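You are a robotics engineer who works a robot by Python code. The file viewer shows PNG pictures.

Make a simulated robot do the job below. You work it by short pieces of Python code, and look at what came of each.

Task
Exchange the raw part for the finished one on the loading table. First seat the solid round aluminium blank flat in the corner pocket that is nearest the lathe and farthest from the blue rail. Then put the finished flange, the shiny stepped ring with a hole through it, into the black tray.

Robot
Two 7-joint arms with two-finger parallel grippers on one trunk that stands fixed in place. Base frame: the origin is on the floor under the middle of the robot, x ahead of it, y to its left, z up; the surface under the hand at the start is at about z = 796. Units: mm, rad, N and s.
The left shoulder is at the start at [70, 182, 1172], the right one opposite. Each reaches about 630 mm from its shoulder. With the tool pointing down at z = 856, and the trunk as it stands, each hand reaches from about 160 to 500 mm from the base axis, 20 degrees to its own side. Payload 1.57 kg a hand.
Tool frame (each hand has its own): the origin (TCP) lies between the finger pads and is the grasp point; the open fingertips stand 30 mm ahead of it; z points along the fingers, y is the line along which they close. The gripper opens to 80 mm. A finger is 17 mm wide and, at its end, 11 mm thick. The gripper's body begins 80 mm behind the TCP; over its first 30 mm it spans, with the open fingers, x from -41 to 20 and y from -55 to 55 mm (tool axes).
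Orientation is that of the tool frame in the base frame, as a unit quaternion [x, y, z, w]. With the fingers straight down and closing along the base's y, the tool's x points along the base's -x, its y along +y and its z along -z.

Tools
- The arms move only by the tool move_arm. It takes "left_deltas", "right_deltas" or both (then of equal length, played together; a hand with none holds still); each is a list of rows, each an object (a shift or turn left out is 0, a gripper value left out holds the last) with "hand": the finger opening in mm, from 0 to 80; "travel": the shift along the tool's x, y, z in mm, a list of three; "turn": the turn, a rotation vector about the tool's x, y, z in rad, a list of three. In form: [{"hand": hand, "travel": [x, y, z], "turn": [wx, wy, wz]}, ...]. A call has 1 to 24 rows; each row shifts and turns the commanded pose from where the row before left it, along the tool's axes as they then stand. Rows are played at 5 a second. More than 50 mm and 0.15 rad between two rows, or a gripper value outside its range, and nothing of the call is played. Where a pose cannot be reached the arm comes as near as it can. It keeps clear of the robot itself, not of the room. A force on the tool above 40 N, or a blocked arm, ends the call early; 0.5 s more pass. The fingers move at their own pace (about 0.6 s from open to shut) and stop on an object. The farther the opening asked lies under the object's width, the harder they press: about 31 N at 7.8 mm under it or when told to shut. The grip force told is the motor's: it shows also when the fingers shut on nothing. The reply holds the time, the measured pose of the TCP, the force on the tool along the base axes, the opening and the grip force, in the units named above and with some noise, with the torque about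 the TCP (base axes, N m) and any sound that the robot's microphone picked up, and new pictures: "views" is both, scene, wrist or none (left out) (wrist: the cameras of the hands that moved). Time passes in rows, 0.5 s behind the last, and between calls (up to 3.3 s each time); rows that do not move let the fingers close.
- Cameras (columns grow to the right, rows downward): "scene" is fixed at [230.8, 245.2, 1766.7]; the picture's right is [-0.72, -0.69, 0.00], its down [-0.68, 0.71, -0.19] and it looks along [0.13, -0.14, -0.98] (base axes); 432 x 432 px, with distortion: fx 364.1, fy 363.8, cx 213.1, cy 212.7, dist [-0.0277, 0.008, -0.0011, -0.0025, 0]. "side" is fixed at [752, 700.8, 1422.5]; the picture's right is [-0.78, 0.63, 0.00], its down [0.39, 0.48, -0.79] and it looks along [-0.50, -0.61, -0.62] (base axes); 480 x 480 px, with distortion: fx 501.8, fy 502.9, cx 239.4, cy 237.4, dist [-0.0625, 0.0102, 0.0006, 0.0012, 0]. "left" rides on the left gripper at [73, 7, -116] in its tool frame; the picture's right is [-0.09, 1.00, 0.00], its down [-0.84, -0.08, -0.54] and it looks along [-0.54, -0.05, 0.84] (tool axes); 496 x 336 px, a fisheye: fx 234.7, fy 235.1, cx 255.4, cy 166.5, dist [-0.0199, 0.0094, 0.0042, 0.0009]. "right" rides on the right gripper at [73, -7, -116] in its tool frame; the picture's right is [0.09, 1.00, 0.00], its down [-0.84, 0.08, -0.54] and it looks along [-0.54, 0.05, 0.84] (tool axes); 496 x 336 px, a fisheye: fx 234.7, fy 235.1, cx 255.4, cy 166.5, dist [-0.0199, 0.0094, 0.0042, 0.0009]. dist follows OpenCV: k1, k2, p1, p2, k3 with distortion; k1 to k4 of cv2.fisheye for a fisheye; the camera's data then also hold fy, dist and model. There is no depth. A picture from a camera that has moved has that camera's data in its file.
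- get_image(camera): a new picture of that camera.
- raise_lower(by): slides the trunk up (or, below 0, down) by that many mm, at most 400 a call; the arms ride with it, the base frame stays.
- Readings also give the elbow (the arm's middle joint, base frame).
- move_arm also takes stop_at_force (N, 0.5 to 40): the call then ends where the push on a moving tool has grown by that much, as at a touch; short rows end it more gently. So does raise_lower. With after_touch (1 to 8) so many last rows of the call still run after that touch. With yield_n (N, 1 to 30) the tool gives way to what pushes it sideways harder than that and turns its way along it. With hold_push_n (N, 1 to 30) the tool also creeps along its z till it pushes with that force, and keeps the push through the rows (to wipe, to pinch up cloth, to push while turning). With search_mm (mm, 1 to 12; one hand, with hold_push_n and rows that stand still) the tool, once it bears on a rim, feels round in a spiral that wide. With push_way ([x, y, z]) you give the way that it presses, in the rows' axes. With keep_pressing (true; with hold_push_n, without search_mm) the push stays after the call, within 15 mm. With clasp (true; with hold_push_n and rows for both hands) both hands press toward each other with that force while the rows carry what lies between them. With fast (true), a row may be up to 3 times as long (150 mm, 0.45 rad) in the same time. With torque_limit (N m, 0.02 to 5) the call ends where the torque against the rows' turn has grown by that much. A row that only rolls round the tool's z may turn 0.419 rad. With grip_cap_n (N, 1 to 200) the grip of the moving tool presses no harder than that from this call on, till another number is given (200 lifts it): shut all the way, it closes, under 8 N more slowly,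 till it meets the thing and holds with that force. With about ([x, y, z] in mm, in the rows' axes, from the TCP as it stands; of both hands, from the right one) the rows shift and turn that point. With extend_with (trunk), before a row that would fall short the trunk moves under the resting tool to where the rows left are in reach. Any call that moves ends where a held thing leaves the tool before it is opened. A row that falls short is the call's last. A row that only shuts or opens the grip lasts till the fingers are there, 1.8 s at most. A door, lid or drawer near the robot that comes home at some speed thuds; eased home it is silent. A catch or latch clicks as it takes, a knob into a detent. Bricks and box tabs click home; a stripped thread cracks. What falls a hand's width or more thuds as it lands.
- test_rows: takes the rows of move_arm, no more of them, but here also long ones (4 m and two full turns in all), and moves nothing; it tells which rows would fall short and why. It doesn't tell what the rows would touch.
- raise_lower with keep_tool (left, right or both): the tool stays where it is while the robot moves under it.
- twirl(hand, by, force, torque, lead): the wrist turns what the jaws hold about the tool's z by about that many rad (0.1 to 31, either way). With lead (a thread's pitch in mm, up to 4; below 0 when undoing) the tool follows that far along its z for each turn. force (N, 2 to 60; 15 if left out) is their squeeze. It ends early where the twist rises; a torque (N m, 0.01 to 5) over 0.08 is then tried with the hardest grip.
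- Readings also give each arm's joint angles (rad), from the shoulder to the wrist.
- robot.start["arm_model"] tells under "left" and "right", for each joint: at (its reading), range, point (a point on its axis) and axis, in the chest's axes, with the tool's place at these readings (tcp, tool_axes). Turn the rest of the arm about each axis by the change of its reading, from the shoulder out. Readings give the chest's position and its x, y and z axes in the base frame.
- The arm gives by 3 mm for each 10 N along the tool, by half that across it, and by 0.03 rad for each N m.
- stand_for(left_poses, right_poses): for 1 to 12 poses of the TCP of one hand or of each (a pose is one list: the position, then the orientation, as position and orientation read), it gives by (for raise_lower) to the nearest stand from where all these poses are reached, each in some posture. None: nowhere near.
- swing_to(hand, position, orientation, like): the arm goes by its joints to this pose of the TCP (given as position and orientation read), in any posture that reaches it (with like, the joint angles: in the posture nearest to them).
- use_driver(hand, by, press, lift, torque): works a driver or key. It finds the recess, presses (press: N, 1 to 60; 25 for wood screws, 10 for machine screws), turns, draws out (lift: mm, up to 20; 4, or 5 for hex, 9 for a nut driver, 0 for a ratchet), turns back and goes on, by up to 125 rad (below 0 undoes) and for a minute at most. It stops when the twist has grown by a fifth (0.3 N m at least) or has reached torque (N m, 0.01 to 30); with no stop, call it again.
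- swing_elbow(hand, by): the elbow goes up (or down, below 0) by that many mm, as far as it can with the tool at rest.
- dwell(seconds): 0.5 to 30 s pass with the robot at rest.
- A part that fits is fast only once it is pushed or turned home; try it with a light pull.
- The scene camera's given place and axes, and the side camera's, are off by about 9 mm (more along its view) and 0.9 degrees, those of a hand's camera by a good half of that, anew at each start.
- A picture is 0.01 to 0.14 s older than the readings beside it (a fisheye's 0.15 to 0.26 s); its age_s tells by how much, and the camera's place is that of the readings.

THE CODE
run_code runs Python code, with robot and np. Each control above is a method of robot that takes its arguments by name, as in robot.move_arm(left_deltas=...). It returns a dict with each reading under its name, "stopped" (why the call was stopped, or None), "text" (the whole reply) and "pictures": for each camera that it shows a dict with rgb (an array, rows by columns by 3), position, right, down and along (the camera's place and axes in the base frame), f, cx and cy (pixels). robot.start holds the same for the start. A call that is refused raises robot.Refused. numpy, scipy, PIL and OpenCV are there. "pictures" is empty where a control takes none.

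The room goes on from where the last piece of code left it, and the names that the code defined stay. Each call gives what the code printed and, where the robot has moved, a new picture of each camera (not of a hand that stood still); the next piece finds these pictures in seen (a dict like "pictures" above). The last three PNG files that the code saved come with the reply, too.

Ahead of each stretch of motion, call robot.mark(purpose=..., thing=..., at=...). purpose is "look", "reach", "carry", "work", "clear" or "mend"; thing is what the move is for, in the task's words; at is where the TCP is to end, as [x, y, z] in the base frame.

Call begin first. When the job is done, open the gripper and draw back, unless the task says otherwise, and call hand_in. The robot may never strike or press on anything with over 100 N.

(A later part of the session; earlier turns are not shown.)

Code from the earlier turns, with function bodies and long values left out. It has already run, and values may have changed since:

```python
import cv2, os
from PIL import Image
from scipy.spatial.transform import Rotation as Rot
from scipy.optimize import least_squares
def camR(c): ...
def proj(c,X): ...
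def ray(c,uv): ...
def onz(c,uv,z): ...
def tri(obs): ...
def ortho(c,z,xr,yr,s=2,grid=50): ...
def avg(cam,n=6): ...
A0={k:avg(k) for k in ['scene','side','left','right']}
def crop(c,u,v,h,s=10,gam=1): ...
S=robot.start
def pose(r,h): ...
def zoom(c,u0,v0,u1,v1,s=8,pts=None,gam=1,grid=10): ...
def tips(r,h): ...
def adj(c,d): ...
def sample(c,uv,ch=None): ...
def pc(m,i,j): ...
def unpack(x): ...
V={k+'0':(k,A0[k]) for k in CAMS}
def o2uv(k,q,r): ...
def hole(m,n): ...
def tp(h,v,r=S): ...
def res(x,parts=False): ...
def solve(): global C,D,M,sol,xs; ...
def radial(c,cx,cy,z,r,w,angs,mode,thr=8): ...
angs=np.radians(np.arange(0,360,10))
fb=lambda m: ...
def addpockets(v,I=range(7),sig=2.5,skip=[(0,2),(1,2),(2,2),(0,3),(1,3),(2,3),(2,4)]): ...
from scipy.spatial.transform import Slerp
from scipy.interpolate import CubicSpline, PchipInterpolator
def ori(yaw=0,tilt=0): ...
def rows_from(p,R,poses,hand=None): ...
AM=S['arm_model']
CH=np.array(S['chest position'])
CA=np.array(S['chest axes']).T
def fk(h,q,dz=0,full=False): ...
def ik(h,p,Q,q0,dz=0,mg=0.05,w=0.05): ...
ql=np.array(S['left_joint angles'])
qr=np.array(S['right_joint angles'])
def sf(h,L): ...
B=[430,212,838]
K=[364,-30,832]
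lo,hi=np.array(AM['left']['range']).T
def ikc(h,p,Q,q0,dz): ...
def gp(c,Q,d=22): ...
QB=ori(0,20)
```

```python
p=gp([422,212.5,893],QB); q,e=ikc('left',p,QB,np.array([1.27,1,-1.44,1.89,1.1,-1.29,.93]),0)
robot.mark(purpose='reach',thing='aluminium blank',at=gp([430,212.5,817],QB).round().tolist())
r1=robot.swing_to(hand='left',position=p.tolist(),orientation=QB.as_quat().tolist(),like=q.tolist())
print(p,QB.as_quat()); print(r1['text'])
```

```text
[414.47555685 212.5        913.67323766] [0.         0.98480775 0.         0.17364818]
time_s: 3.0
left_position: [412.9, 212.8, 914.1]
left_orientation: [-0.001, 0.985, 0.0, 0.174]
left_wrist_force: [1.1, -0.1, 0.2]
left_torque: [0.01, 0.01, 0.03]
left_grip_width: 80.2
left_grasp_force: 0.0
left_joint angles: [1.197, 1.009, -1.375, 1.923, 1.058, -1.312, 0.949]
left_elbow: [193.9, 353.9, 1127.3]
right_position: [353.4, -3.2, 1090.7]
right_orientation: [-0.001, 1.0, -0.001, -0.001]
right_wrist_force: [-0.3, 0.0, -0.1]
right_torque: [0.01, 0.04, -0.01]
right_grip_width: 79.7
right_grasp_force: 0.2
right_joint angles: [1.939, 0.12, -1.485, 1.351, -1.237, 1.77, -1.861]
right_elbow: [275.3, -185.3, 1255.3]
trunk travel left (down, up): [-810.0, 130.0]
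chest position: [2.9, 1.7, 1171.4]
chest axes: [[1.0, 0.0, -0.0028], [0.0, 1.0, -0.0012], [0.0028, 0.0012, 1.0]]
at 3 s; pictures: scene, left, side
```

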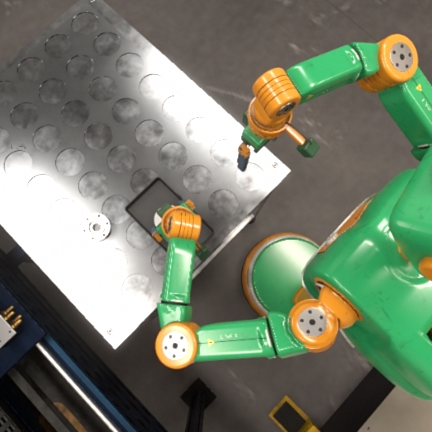

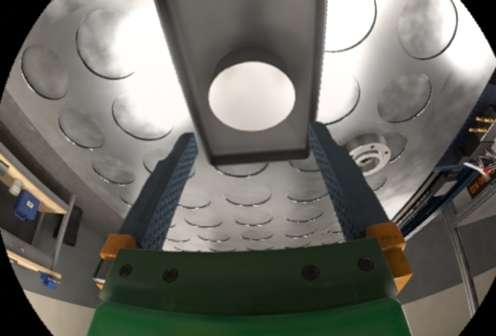

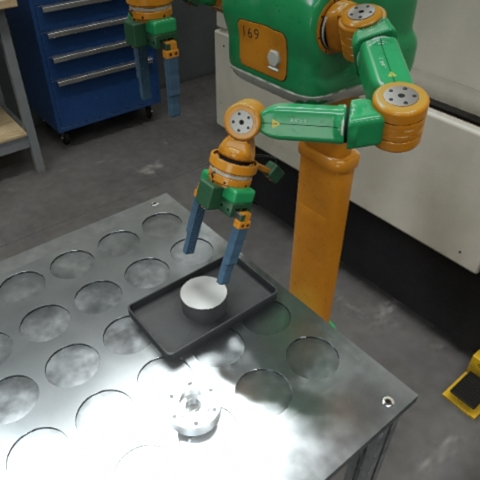

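```python
def addview(name,cam,n=3):
    c=avg(cam,n); V[name]=(cam,c); C[name]=adj(c,D[cam]); return c
c=addview('left1','left'); s1=addview('side1','side')
def fitc(c,uv,z):
    X=onz(c,uv,z); s=least_squares(lambda p:np.hypot(*(X[:,:2]-p[:2]).T)-p[2],np.r_[X[:,:2].mean(0),38],loss='soft_l1',f_scale=.3); return s.x,np.std(s.fun)
uv=radial(C['left1'],M['bx'],M['by'],M['bz'],38,5,angs,'fall',40); print(len(uv),fitc(C['left1'],uv,M['bz']))
def circ(x,y,z,r,n=48): a=np.linspace(0,2*np.pi,n,endpoint=False); return np.c_[x+r*np.cos(a),y+r*np.sin(a),np.full(n,z)]
pts=np.vstack([circ(*fb(M))]+[circ(*pc(M,i,j),M['zt'],M['pr'],20) for i in range(4) for j in range(5)]+[tips(r1,'left')]+[[hole(M,n) for n in range(6)]])
Image.fromarray(zoom(c,0,0,496,260,3,proj(C['left1'],pts),grid=0)).save('a.png')
Image.fromarray(zoom(s1,170,215,260,330,9,proj(C['side1'],tips(r1,'left')),.7)).save('b.png')
Image.fromarray(zoom(c,330,120,410,190,12)).save('c.png')
p,R=pose(r1,'left'); print(R.inv().apply(c['position']-p), R.inv().apply(camR(c)))
p,R=pose(S,'left'); print(R.inv().apply(A0['left']['position']-p), R.inv().apply(camR(A0['left'])))
```

```text
36 (array([430.41274908, 211.63819584,  37.77877191]), np.float64(0.13531355863370242))
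[  71.72710159    5.28114427 -114.71910221] [[-0.09134942  0.99581521 -0.00271173]
 [-0.83683109 -0.07824078 -0.5418414 ]
 [-0.53978607 -0.04722764  0.84047638]]
[  73.27061372    7.49314123 -117.        ] [[-0.09235885  0.99572528  0.00100558]
 [-0.83563301 -0.07696018 -0.54387003]
 [-0.54146775 -0.0510715   0.83916886]]
at 3 s; pictures: a.png, b.png, c.png
```

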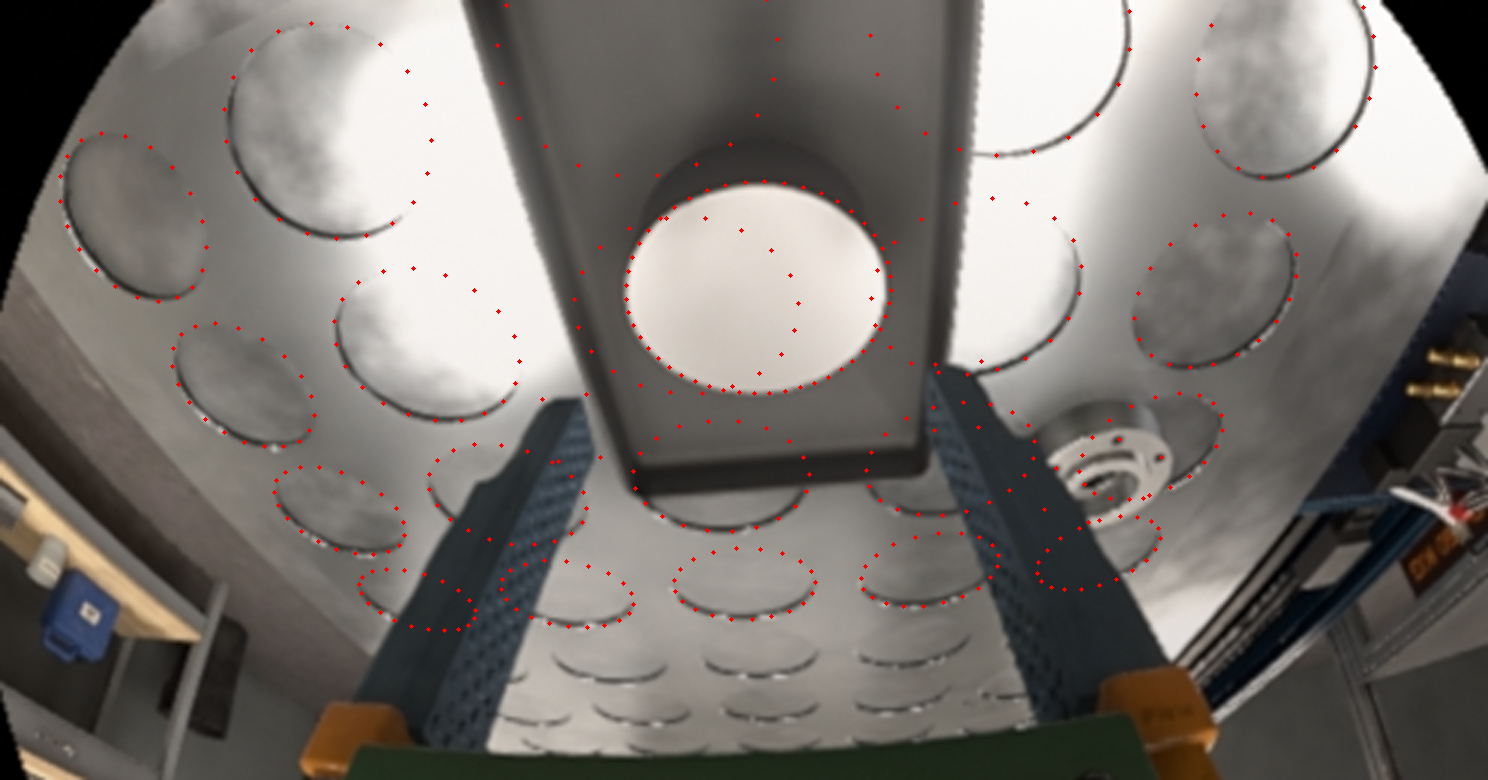

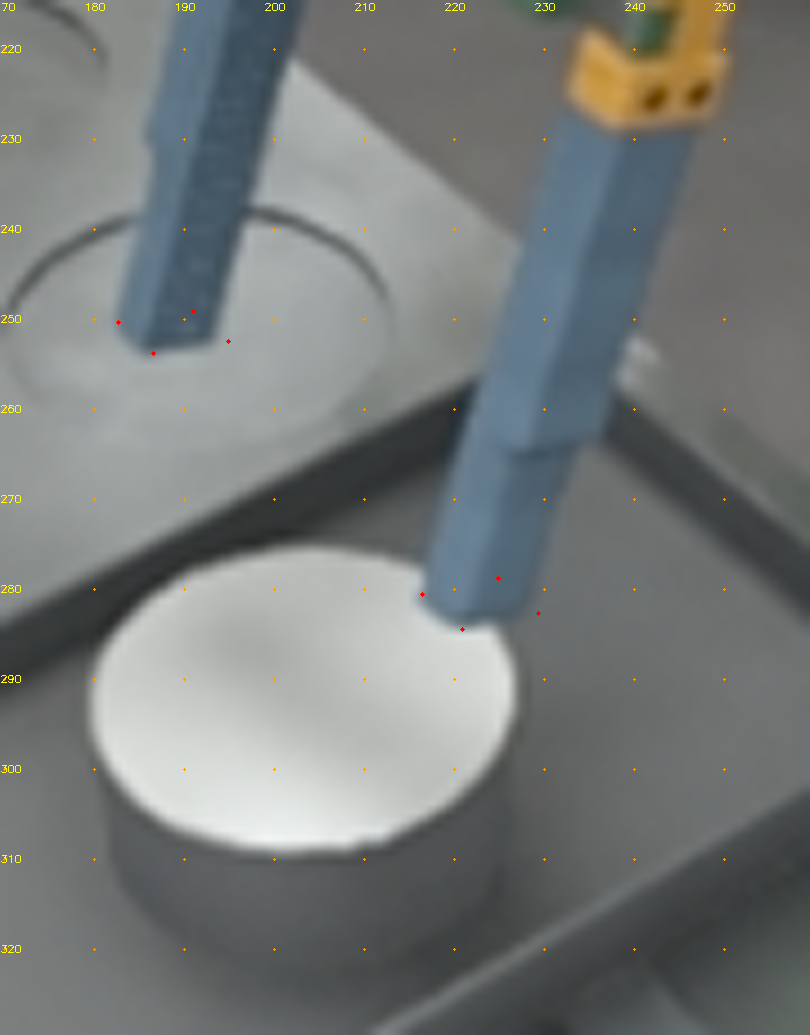

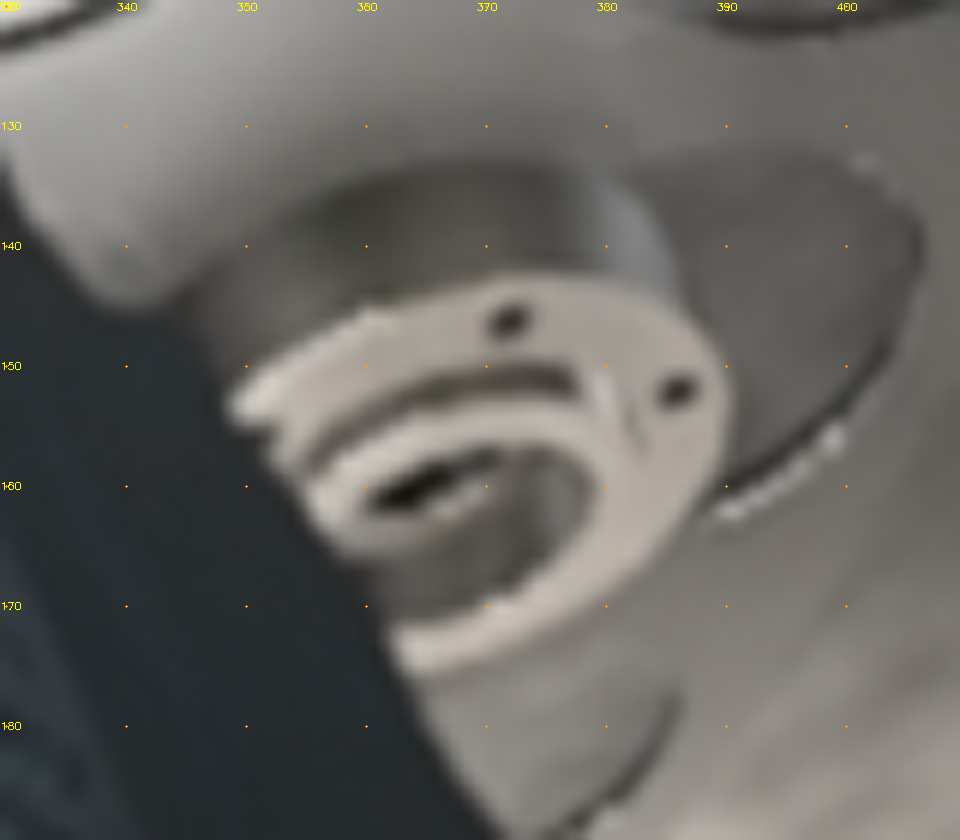

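```python
c2=robot.get_image(camera='right')['pictures']['right']; print(c2['position'],c2['along'],A0['right']['position'],A0['right']['along'])
print(seen['left']['position'],seen['left']['along'],c['position'],c['along'],c['spread'])
print(fk('left',r1['left_joint angles'])[0])
```

```text
[ 281.5   -8.6 1205.1] [ 0.5379  0.0484 -0.8416] [ 281.4   -8.5 1205.1] [ 0.5389  0.0493 -0.841 ]
[306.2 217.9 997.3] [ 0.7952 -0.0459 -0.6047] [306.2 217.9 997.3] [ 0.7952 -0.0459 -0.6047] [0.00000000e+00 0.00000000e+00 1.13686838e-13]
[411.38407677 212.21219707 915.1451243 ]
at 3 s; pictures: none, as the robot has not moved
```

```python
p0,R0=pose(S,'left'); c0=C['left0']
camoff=R0.inv().apply(c0['position']-p0); camrot=R0.inv().apply(camR(c0))   # camera in the tool frame
def vtcp(c):
    R=Rot.from_matrix(camR(c).T@camrot); return c['position']-R.apply(camoff),R
def atpose(c,p,R):
    o=dict(c); o['position']=p+R.apply(camoff); o['right'],o['down'],o['along']=R.apply(camrot); return o
pv,Rv=vtcp(C['left1']); print(camoff,pv,Rv.as_quat())
cr=atpose(c,*pose(r1,'left')); print('blank in reading frame',fitc(cr,uv,M['bz']+1.5))
def ease(n): t=np.arange(1,n+1)/n; return t*t*(3-2*t)
def line(p,R,q,Q,n):
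    sl=Slerp([0,1],Rot.concatenate([R,Q])); return [(p+(np.array(q)-p)*s,sl(s)) for s in ease(n)]
p,R=pose(r1,'left'); pr_,Rr=pose(r1,'right')
tgt=gp([430.3,211.8,853],QB)+(p-pv)
Lr=rows_from(p,R,line(p,R,tgt,R,7)); Rw=rows_from(pr_,Rr,line(pr_,Rr,[345,-205,1090],Rr,7))
print(tgt,robot.test_rows(left_deltas=Lr,right_deltas=Rw)['text'])
QK=ori(-35,20)
L=[(tgt,QB),(gp([430,212,817],QB),QB),(gp([430,212,860],QB),QB),(gp([364,-30,850],QK),QK),(gp([364,-30,808],QK),QK)]
print(robot.test_rows(left_deltas=rows_from(p,R,L),right_deltas=rows_from(pr_,Rr,[([345,-205,1090],Rr)]*5))['text'])
```

```text
[  71.17468041    9.90219167 -117.84073971] [414.97632582 211.12510223 912.23801259] [-0.00184098  0.98492914  0.00184237  0.17293873]
blank in reading frame (array([428.81233969, 212.96531075,  37.90235594]), np.float64(0.132523210597036))
[420.69923103 213.47489777 875.53522507] every row is in reach
every row is in reach
at 3 s; pictures: scene, side
```

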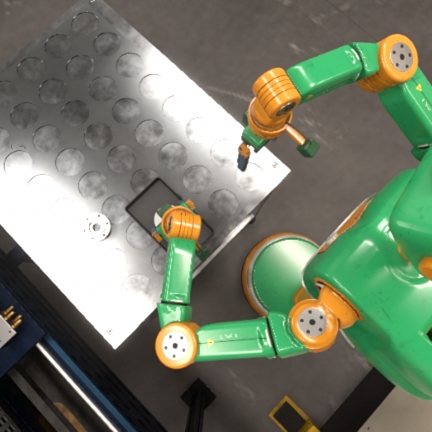

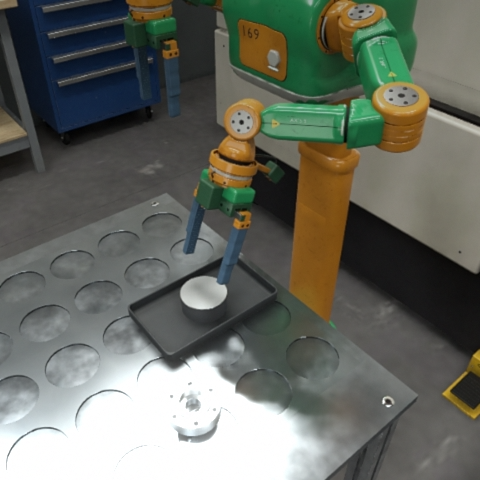

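```python
r2=robot.move_arm(left_deltas=Lr,right_deltas=Rw,views='none'); print(r2['text'])
c=addview('left2','left'); s2=addview('side2','side')
pv,Rv=vtcp(C['left2']); print('visual tcp',pv,Rv.as_quat())
uv2=radial(C['left2'],M['bx'],M['by'],M['bz'],38,4,angs,'fall',40); print(len(uv2),fitc(C['left2'],uv2,M['bz']))
tv=pv+Rv.apply([[x,y,30] for y in(-40,40) for x in(-8.5,8.5)])
Image.fromarray(zoom(c,160,50,350,200,7,np.vstack([proj(C['left2'],tv),uv2]))).save('a.png')
Image.fromarray(zoom(s2,160,235,260,330,9,proj(C['side2'],tips(r2,'left')),.7)).save('b.png')
```

```text
time_s: 5.5
left_position: [422.4, 214.0, 874.9]
left_orientation: [-0.001, 0.985, 0.0, 0.174]
left_wrist_force: [-0.1, -0.2, 0.1]
left_torque: [-0.01, 0.02, -0.03]
left_grip_width: 80.2
left_grasp_force: 0.1
left_joint angles: [1.108, 0.951, -1.412, 1.798, 0.977, -1.196, 0.929]
left_elbow: [198.3, 349.4, 1109.2]
right_position: [344.2, -205.8, 1087.7]
right_orientation: [-0.001, 1.0, 0.0, -0.001]
right_wrist_force: [0.0, 0.7, 0.3]
right_torque: [0.0, 0.01, 0.01]
right_grip_width: 79.7
right_grasp_force: 0.0
right_joint angles: [1.972, 0.922, -1.524, 1.773, -1.25, 1.874, -2.234]
right_elbow: [207.7, -341.8, 1230.6]
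left joints allow a turn about the tool's z of: [4.189, -3.316]
right joints allow a turn about the tool's z of: [5.411, -0.698]
trunk travel left (down, up): [-810.0, 130.0]
chest position: [3.4, 1.2, 1173.2]
chest axes: [[1.0, 0.0, -0.0026], [0.0, 1.0, 0.0], [0.0026, 0.0, 1.0]]
visual tcp [423.4278238  211.83606472 873.67515339] [-0.00217494  0.98498227  0.00159515  0.17263447]
36 (array([430.60211316, 214.36909993,  37.61858084]), np.float64(0.1864454993240597))
at 6 s; pictures: scene, right, left, side, a.png, b.png
```

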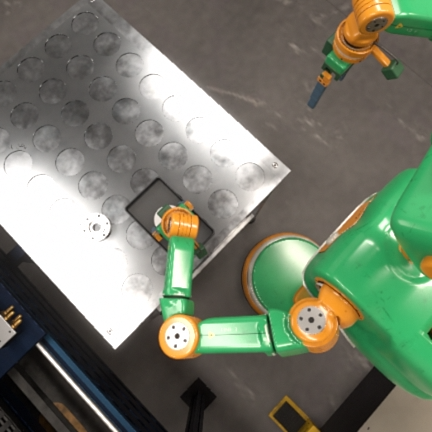

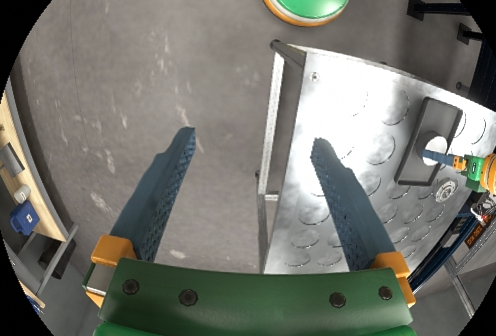

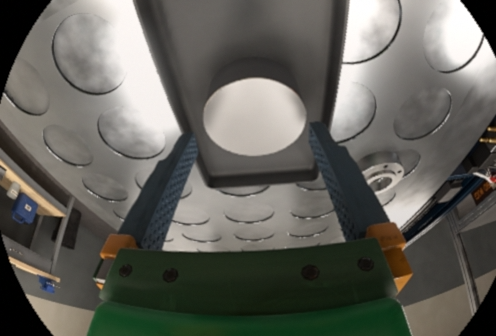

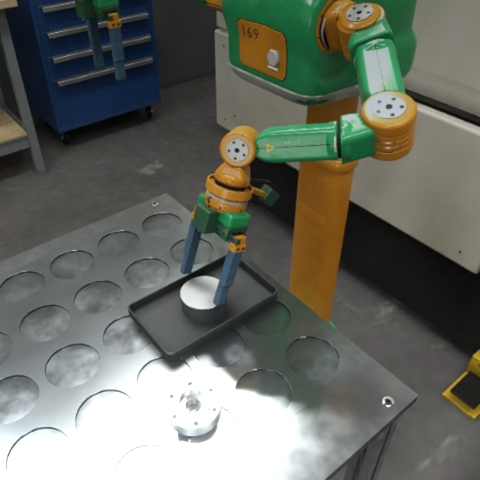

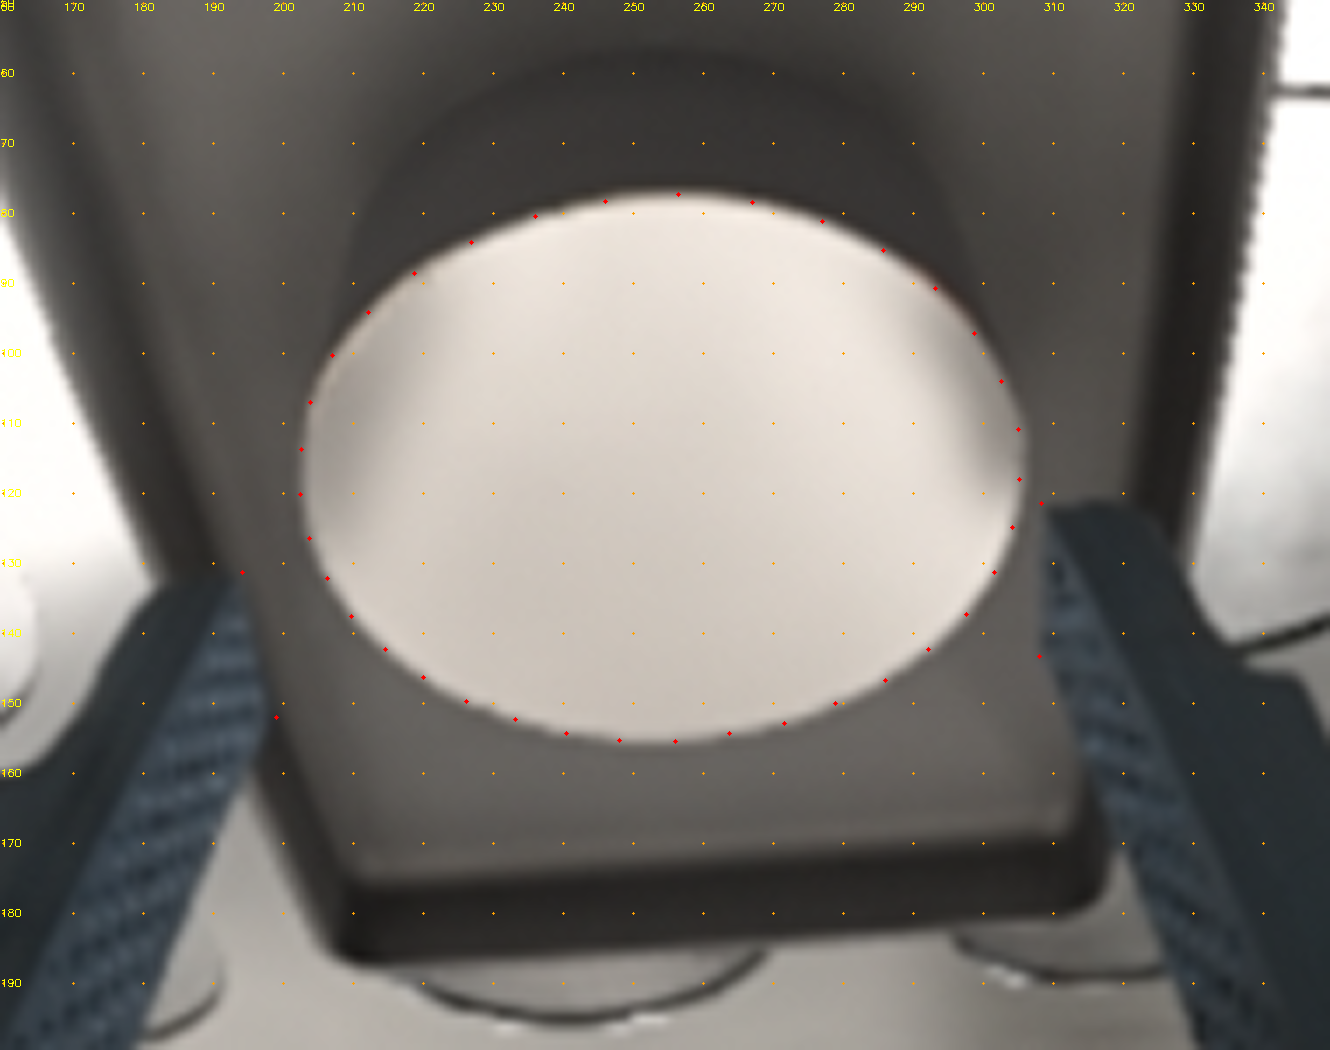

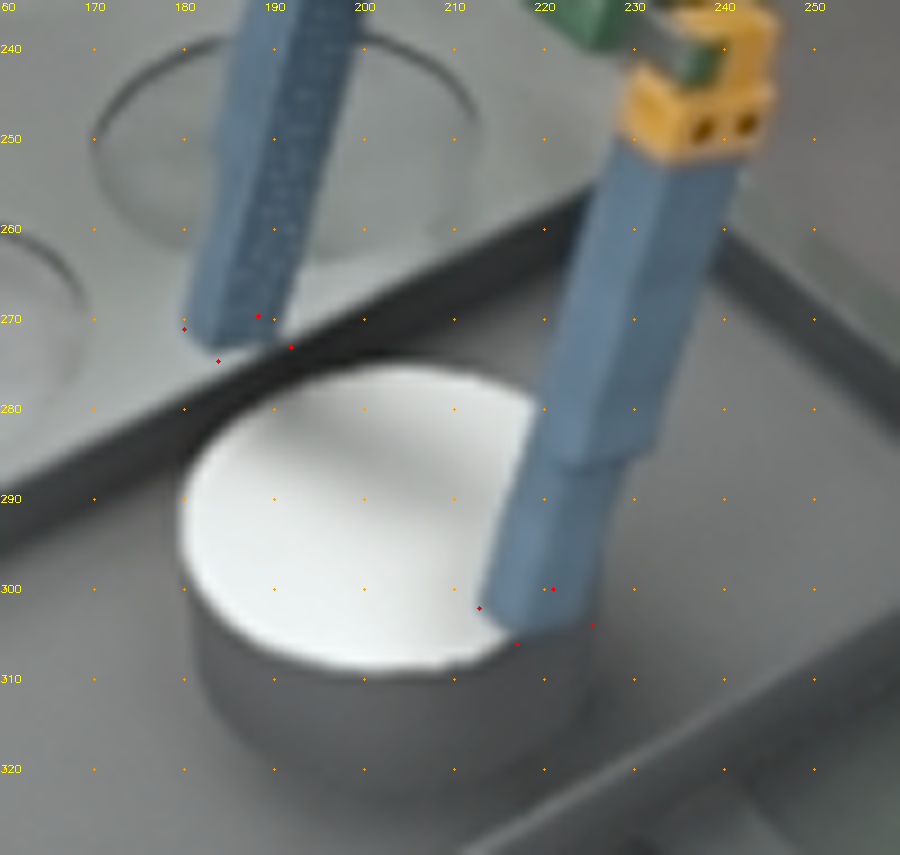

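```python
def intool(cname,uv,r=37.9):
    c=C[cname]; pv,Rv=vtcp(c)
    from scipy.optimize import brentq
    z=brentq(lambda z:fitc(c,uv,z)[0][2]-r,pv[2]-150,pv[2]+30); f=fitc(c,uv,z)[0]
    X=np.r_[f[:2],z]; return X,Rv.inv().apply(X-pv)
X,t=intool('left2',uv2); print(X,t)
def shift(r,d,n=2,hand=None,**kw):
    p,R=pose(r,'left'); return robot.move_arm(left_deltas=rows_from(p,R,line(p,R,p+np.array(d,float),R,n),hand),views='none',**kw)
def brief(r): print(r['stopped'],{k[5:]:r[k] for k in ['left_position','left_orientation','left_wrist_force','left_torque','left_grip_width','left_grasp_force','left_joint angles']},[l for l in r['text'].split('\n') if 'sound' in l or 'heard' in l or 'mean' in l])
r3=shift(r2,[-0.5,t[1],-7],2); brief(r3)
c=addview('left3','left'); pv,Rv=vtcp(C['left3']); print(pv)
a2=np.radians([a for a in range(0,360,8) if not(60<a<100 or 260<a<300)])
uv3=radial(C['left3'],M['bx'],M['by']+1.5,M['bz'],38,4,a2,'fall',40); print(len(uv3),intool('left3',uv3))
Image.fromarray(zoom(c,160,50,350,200,7,uv3)).save('a.png')
```

```text
[431.45655328 214.31957578 832.86321286] [ 6.32039054  2.34705357 41.11917821]
None {'position': [420.3, 215.1, 868.7], 'orientation': [0.0, 0.985, 0.0, 0.174], 'wrist_force': [0.1, -0.1, -0.2], 'torque': [0.0, -0.01, 0.01], 'grip_width': 80.2, 'grasp_force': 0.0, 'joint angles': [1.089, 0.955, -1.417, 1.787, 0.963, -1.171, 0.925]} []
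[422.69966835 214.24939816 866.98205307]
35 (array([431.2001476 , 212.86637314, 833.6265839 ]), array([ 3.38554731, -1.44901859, 34.25195824]))
at 6 s; pictures: scene, left, side, a.png
```

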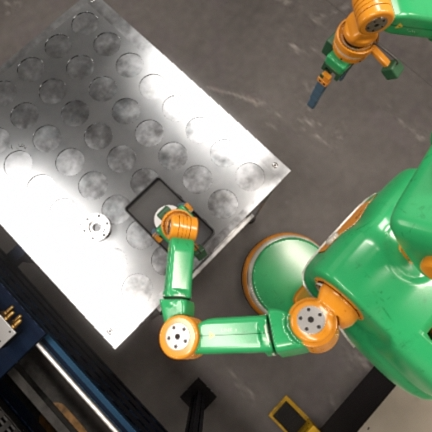

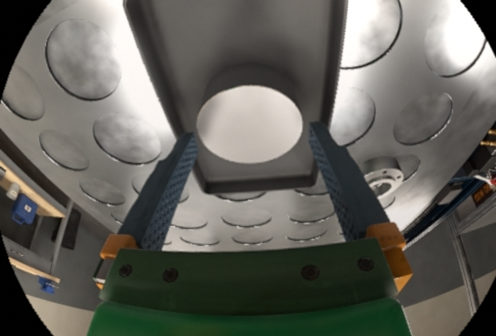

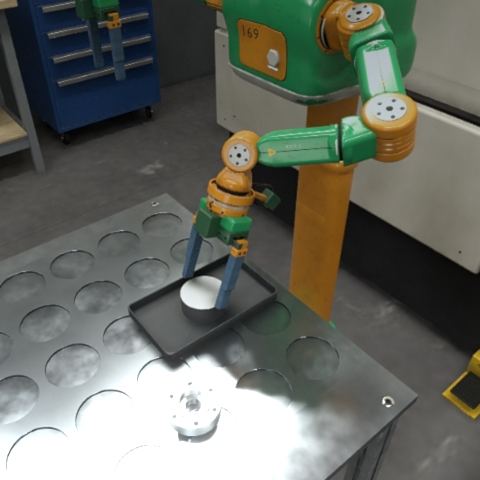

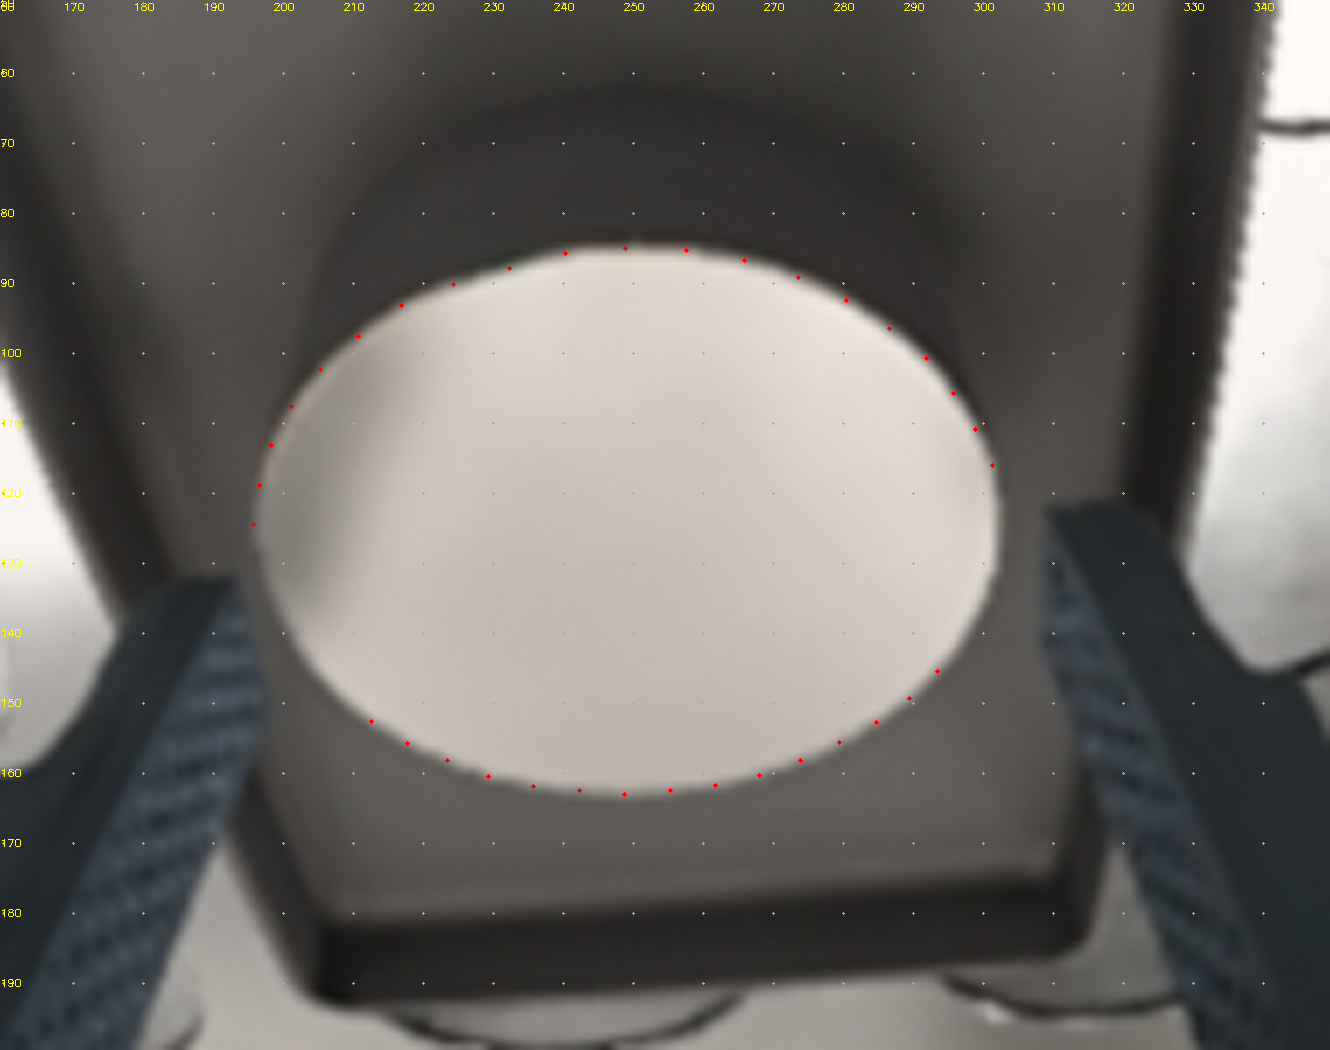

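```python
def steps(r,ds,hand=None,**kw):
    p,R=pose(r,'left'); P_=p+np.cumsum(np.array(ds,float),0)
    return robot.move_arm(left_deltas=rows_from(p,R,[(q,R) for q in P_],hand),views='none',**kw)
r4=steps(r3,[[0,-1.3,-1.5],[0,0,-4],[0,0,-5],[0,0,-5],[0,0,-5],[0,0,-5],[0,0,-3.5]],stop_at_force=6); brief(r4)
c=addview('left4','left'); pv,Rv=vtcp(C['left4']); print(pv)
a2=np.radians([a for a in range(0,360,8) if not(40<a<110 or 250<a<320)])
uv4=radial(C['left4'],431,212.8,M['bz'],38,4,a2,'fall',40); print(len(uv4),intool('left4',uv4))
Image.fromarray(zoom(c,160,70,350,220,7,uv4)).save('a.png')
```

```text
None {'position': [422.7, 216.1, 839.8], 'orientation': [-0.001, 0.985, 0.0, 0.174], 'wrist_force': [-0.1, -0.3, 0.3], 'torque': [0.0, -0.03, 0.02], 'grip_width': 80.2, 'grasp_force': 0.0, 'joint angles': [1.025, 0.915, -1.438, 1.703, 0.908, -1.093, 0.923]} []
[422.56242783 215.33542069 837.30375689]
16 (array([430.91653608, 213.26568611, 829.63273748]), array([-5.23553692, -2.14535739, 10.04520082]))
at 8 s; pictures: scene, left, side, a.png
```

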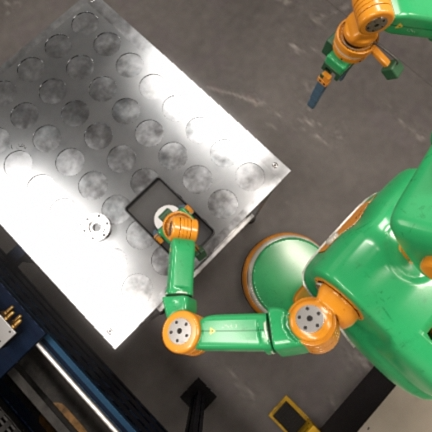

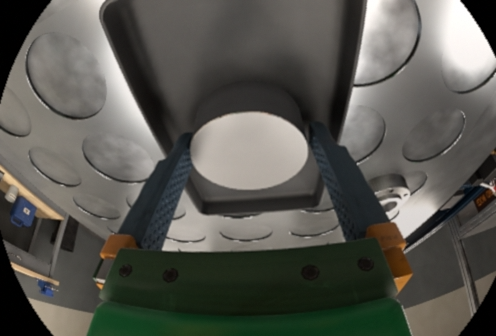

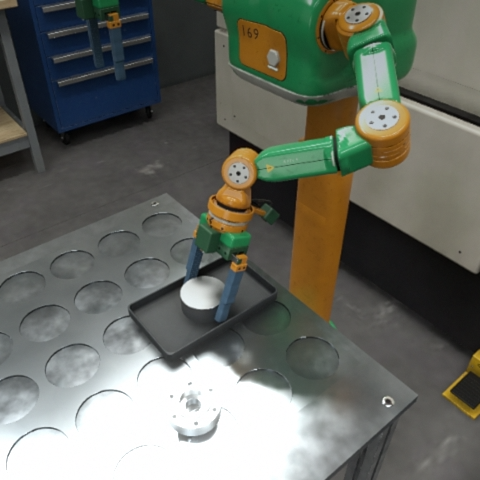

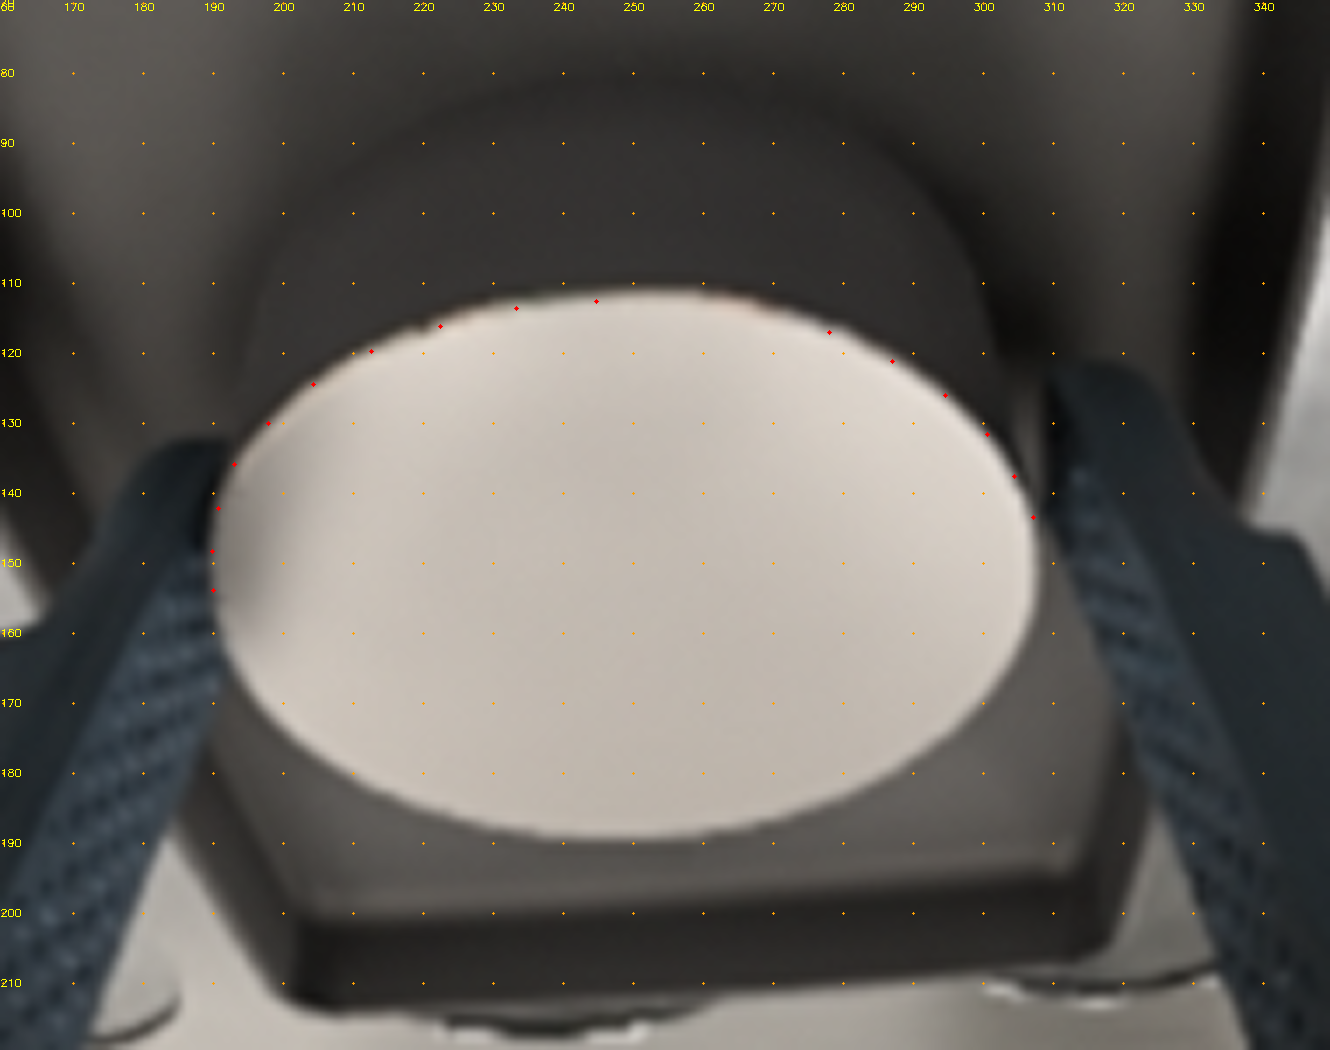

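```python
r5=robot.move_arm(left_deltas=[{'hand':60}],views='none'); brief(r5)
c=addview('left5','left'); pv,Rv=vtcp(C['left5']); print(pv)
def blank_edge(name,X,angs_=None):
    pv,Rv=vtcp(C[name]); yaw=np.arctan2(*Rv.apply([0,0,1])[[1,0]])
    aa=(np.radians([a for a in range(0,360,6) if not(55<a<100 or 260<a<305)]) if angs_ is None else angs_)+yaw
    for w in (9,4):
        uv=radial(C[name],*X,38,w,aa,'fall',35); X,t=intool(name,uv)
    return uv,X,t
uv5,X,t5=blank_edge('left5',[430,214,831]); print(len(uv5),X,t5)
Image.fromarray(zoom(c,160,70,350,220,7,uv5)).save('a.png')
```

```text
None {'position': [422.3, 216.2, 839.5], 'orientation': [-0.002, 0.985, 0.001, 0.173], 'wrist_force': [0.5, 0.3, 0.8], 'torque': [-0.04, -0.02, 0.02], 'grip_width': 75.8, 'grasp_force': 30.8, 'joint angles': [1.023, 0.915, -1.438, 1.705, 0.909, -1.091, 0.923]} ['left_mean force: [-0.09, -0.05, 0.13]', 'right_mean force: [0.27, -0.01, -0.03]']
[422.07830499 215.43685324 837.10399951]
46 [430.62858613 215.35303893 832.20840175] [-6.37990176 -0.14377019  7.50715615]
at 9 s; pictures: scene, left, side, a.png
```

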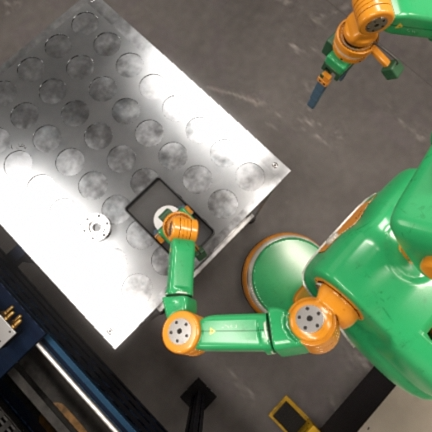

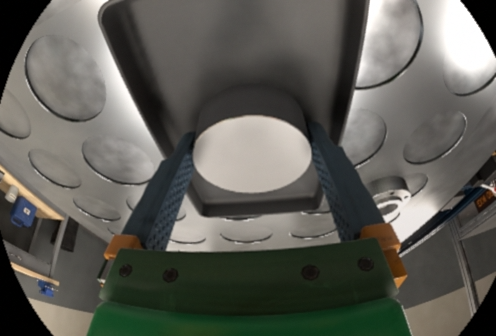

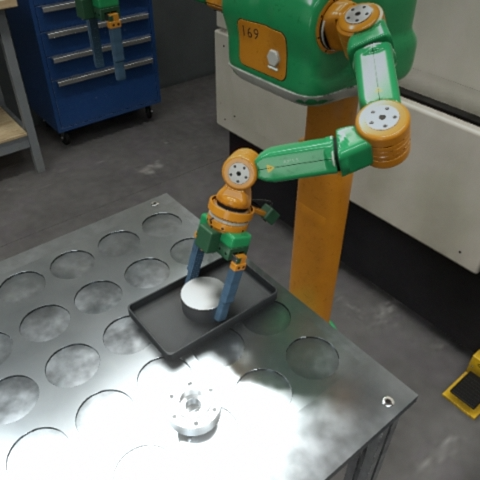

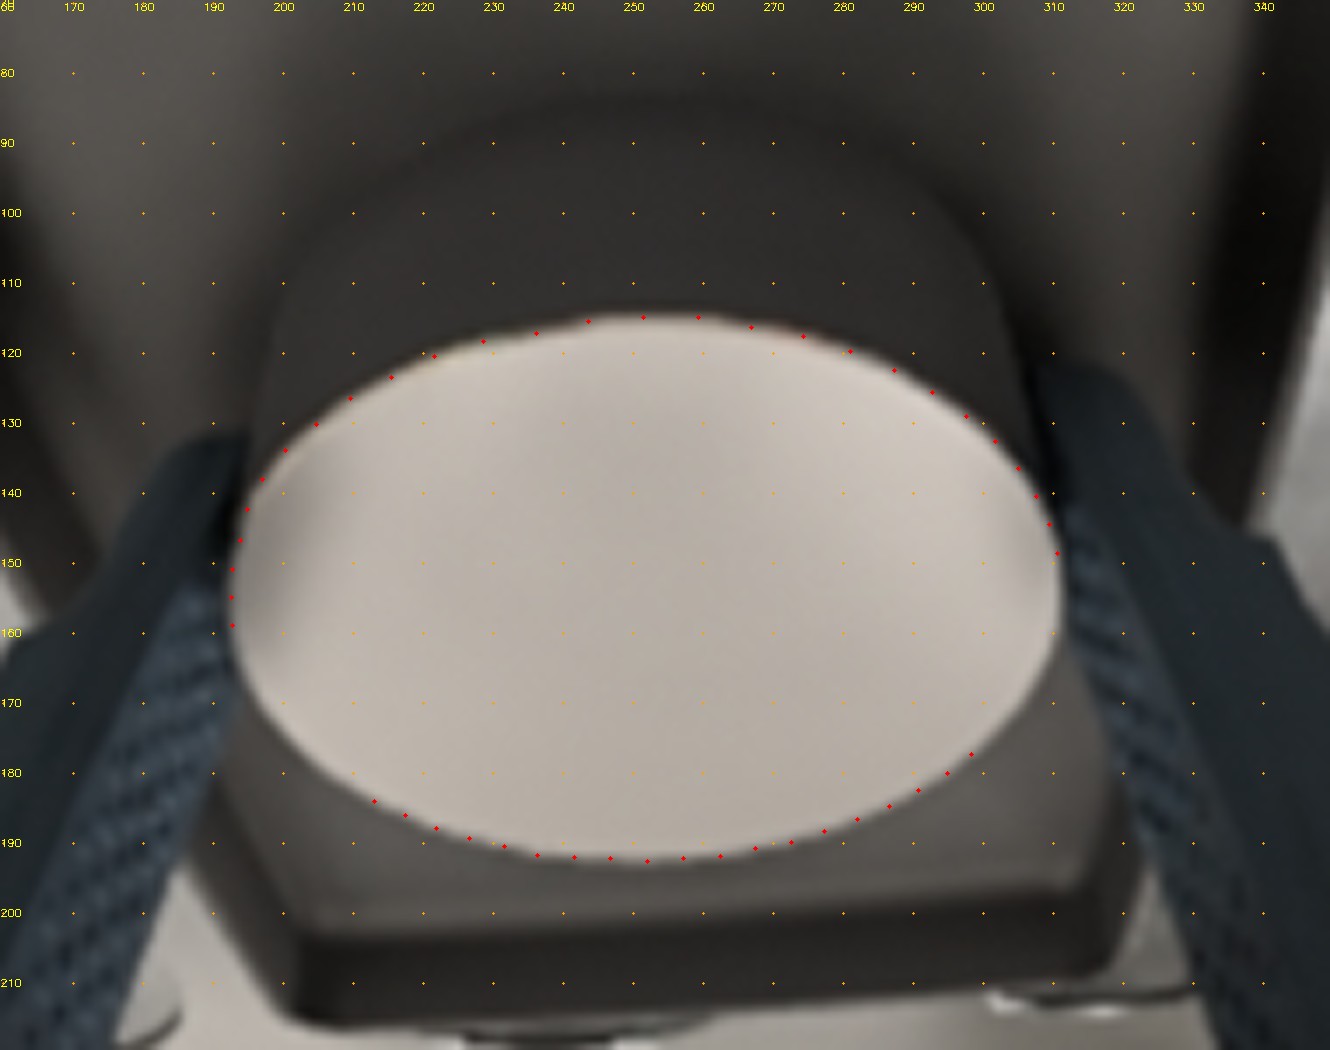

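```python
def spline(W,T,n):
    W=np.array(W,float); f=PchipInterpolator(T,W,axis=0); return f(np.linspace(T[0],T[-1],n+1)[1:])
def chk(rows): return max(np.linalg.norm(r['travel']) for r in rows),max(np.linalg.norm(r['turn']) for r in rows)
p,R=pose(r5,'left'); p=(p+pv)/2; R=QB
b0=p+R.apply(t5)
W=spline([[*b0,0],[b0[0],b0[1],b0[2]+10,0],[b0[0]-1,b0[1]-4,b0[2]+38,-1],[421,180,882,-6],[382,38,878,-26],[364.5,-26,860,-34.5],[363.6,-29.8,846,-35]],[0,2,4.5,6.5,11,14.5,17],17)
poses=[(w[:3]-ori(w[3],20).apply(t5),ori(w[3],20)) for w in W]
rows=rows_from(p,R,poses); print(W.round(),chk(rows)); tr=robot.test_rows(left_deltas=rows)['text']; print(tr)
if 'every row' in tr:
    robot.mark(purpose='carry',thing='aluminium blank',at=(poses[-1][0]-[0,0,19]).round().tolist())
    r6=robot.move_arm(left_deltas=rows,views='none'); brief(r6); print(poses[-1][0])
    c=addview('left6','left'); pv,Rv=vtcp(C['left6']); print(pv)
    uv6,X6,t6=blank_edge('left6',pv+Rv.apply(t5)); print(len(uv6),X6,t6)
    pts=np.vstack([circ(*pc(M,i,j),M['zt'],M['pr'],30) for i in range(4) for j in range(3)])
    Image.fromarray(zoom(c,0,0,496,260,3,np.vstack([uv6,proj(C['left6'],pts)]),grid=0)).save('a.png')
```

```text
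[[431. 216. 837.   0.]
 [431. 216. 843.   0.]
 [431. 215. 854.  -0.]
 [430. 213. 867.  -1.]
 [429. 208. 875.  -2.]
 [424. 190. 881.  -4.]
 [418. 168. 882.  -8.]
 [409. 137. 881. -12.]
 [399. 101. 881. -17.]
 [390.  66. 879. -22.]
 [382.  38. 878. -26.]
 [375.  14. 875. -29.]
 [369.  -8. 869. -32.]
 [365. -23. 863. -34.]
 [364. -27. 857. -35.]
 [364. -29. 852. -35.]
 [364. -30. 846. -35.]] (np.float64(36.55700927106876), np.float64(0.08830696302768595))
every row is in reach
None {'position': [356.7, -26.5, 852.2], 'orientation': [0.294, 0.941, -0.052, 0.163], 'wrist_force': [-0.4, -0.4, -3.9], 'torque': [0.02, 0.04, 0.01], 'grip_width': 75.8, 'grasp_force': 30.4, 'joint angles': [1.086, 0.251, -1.585, 1.737, 0.806, -1.307, 0.941]} []
[356.66827293 -24.77084146 850.87236432]
[357.25956523 -25.08572899 850.45862748]
46 [364.93071111 -30.67102158 844.73562397] [-7.02524467 -0.22312594  8.56684854]
at 14 s; pictures: scene, left, side, a.png
```

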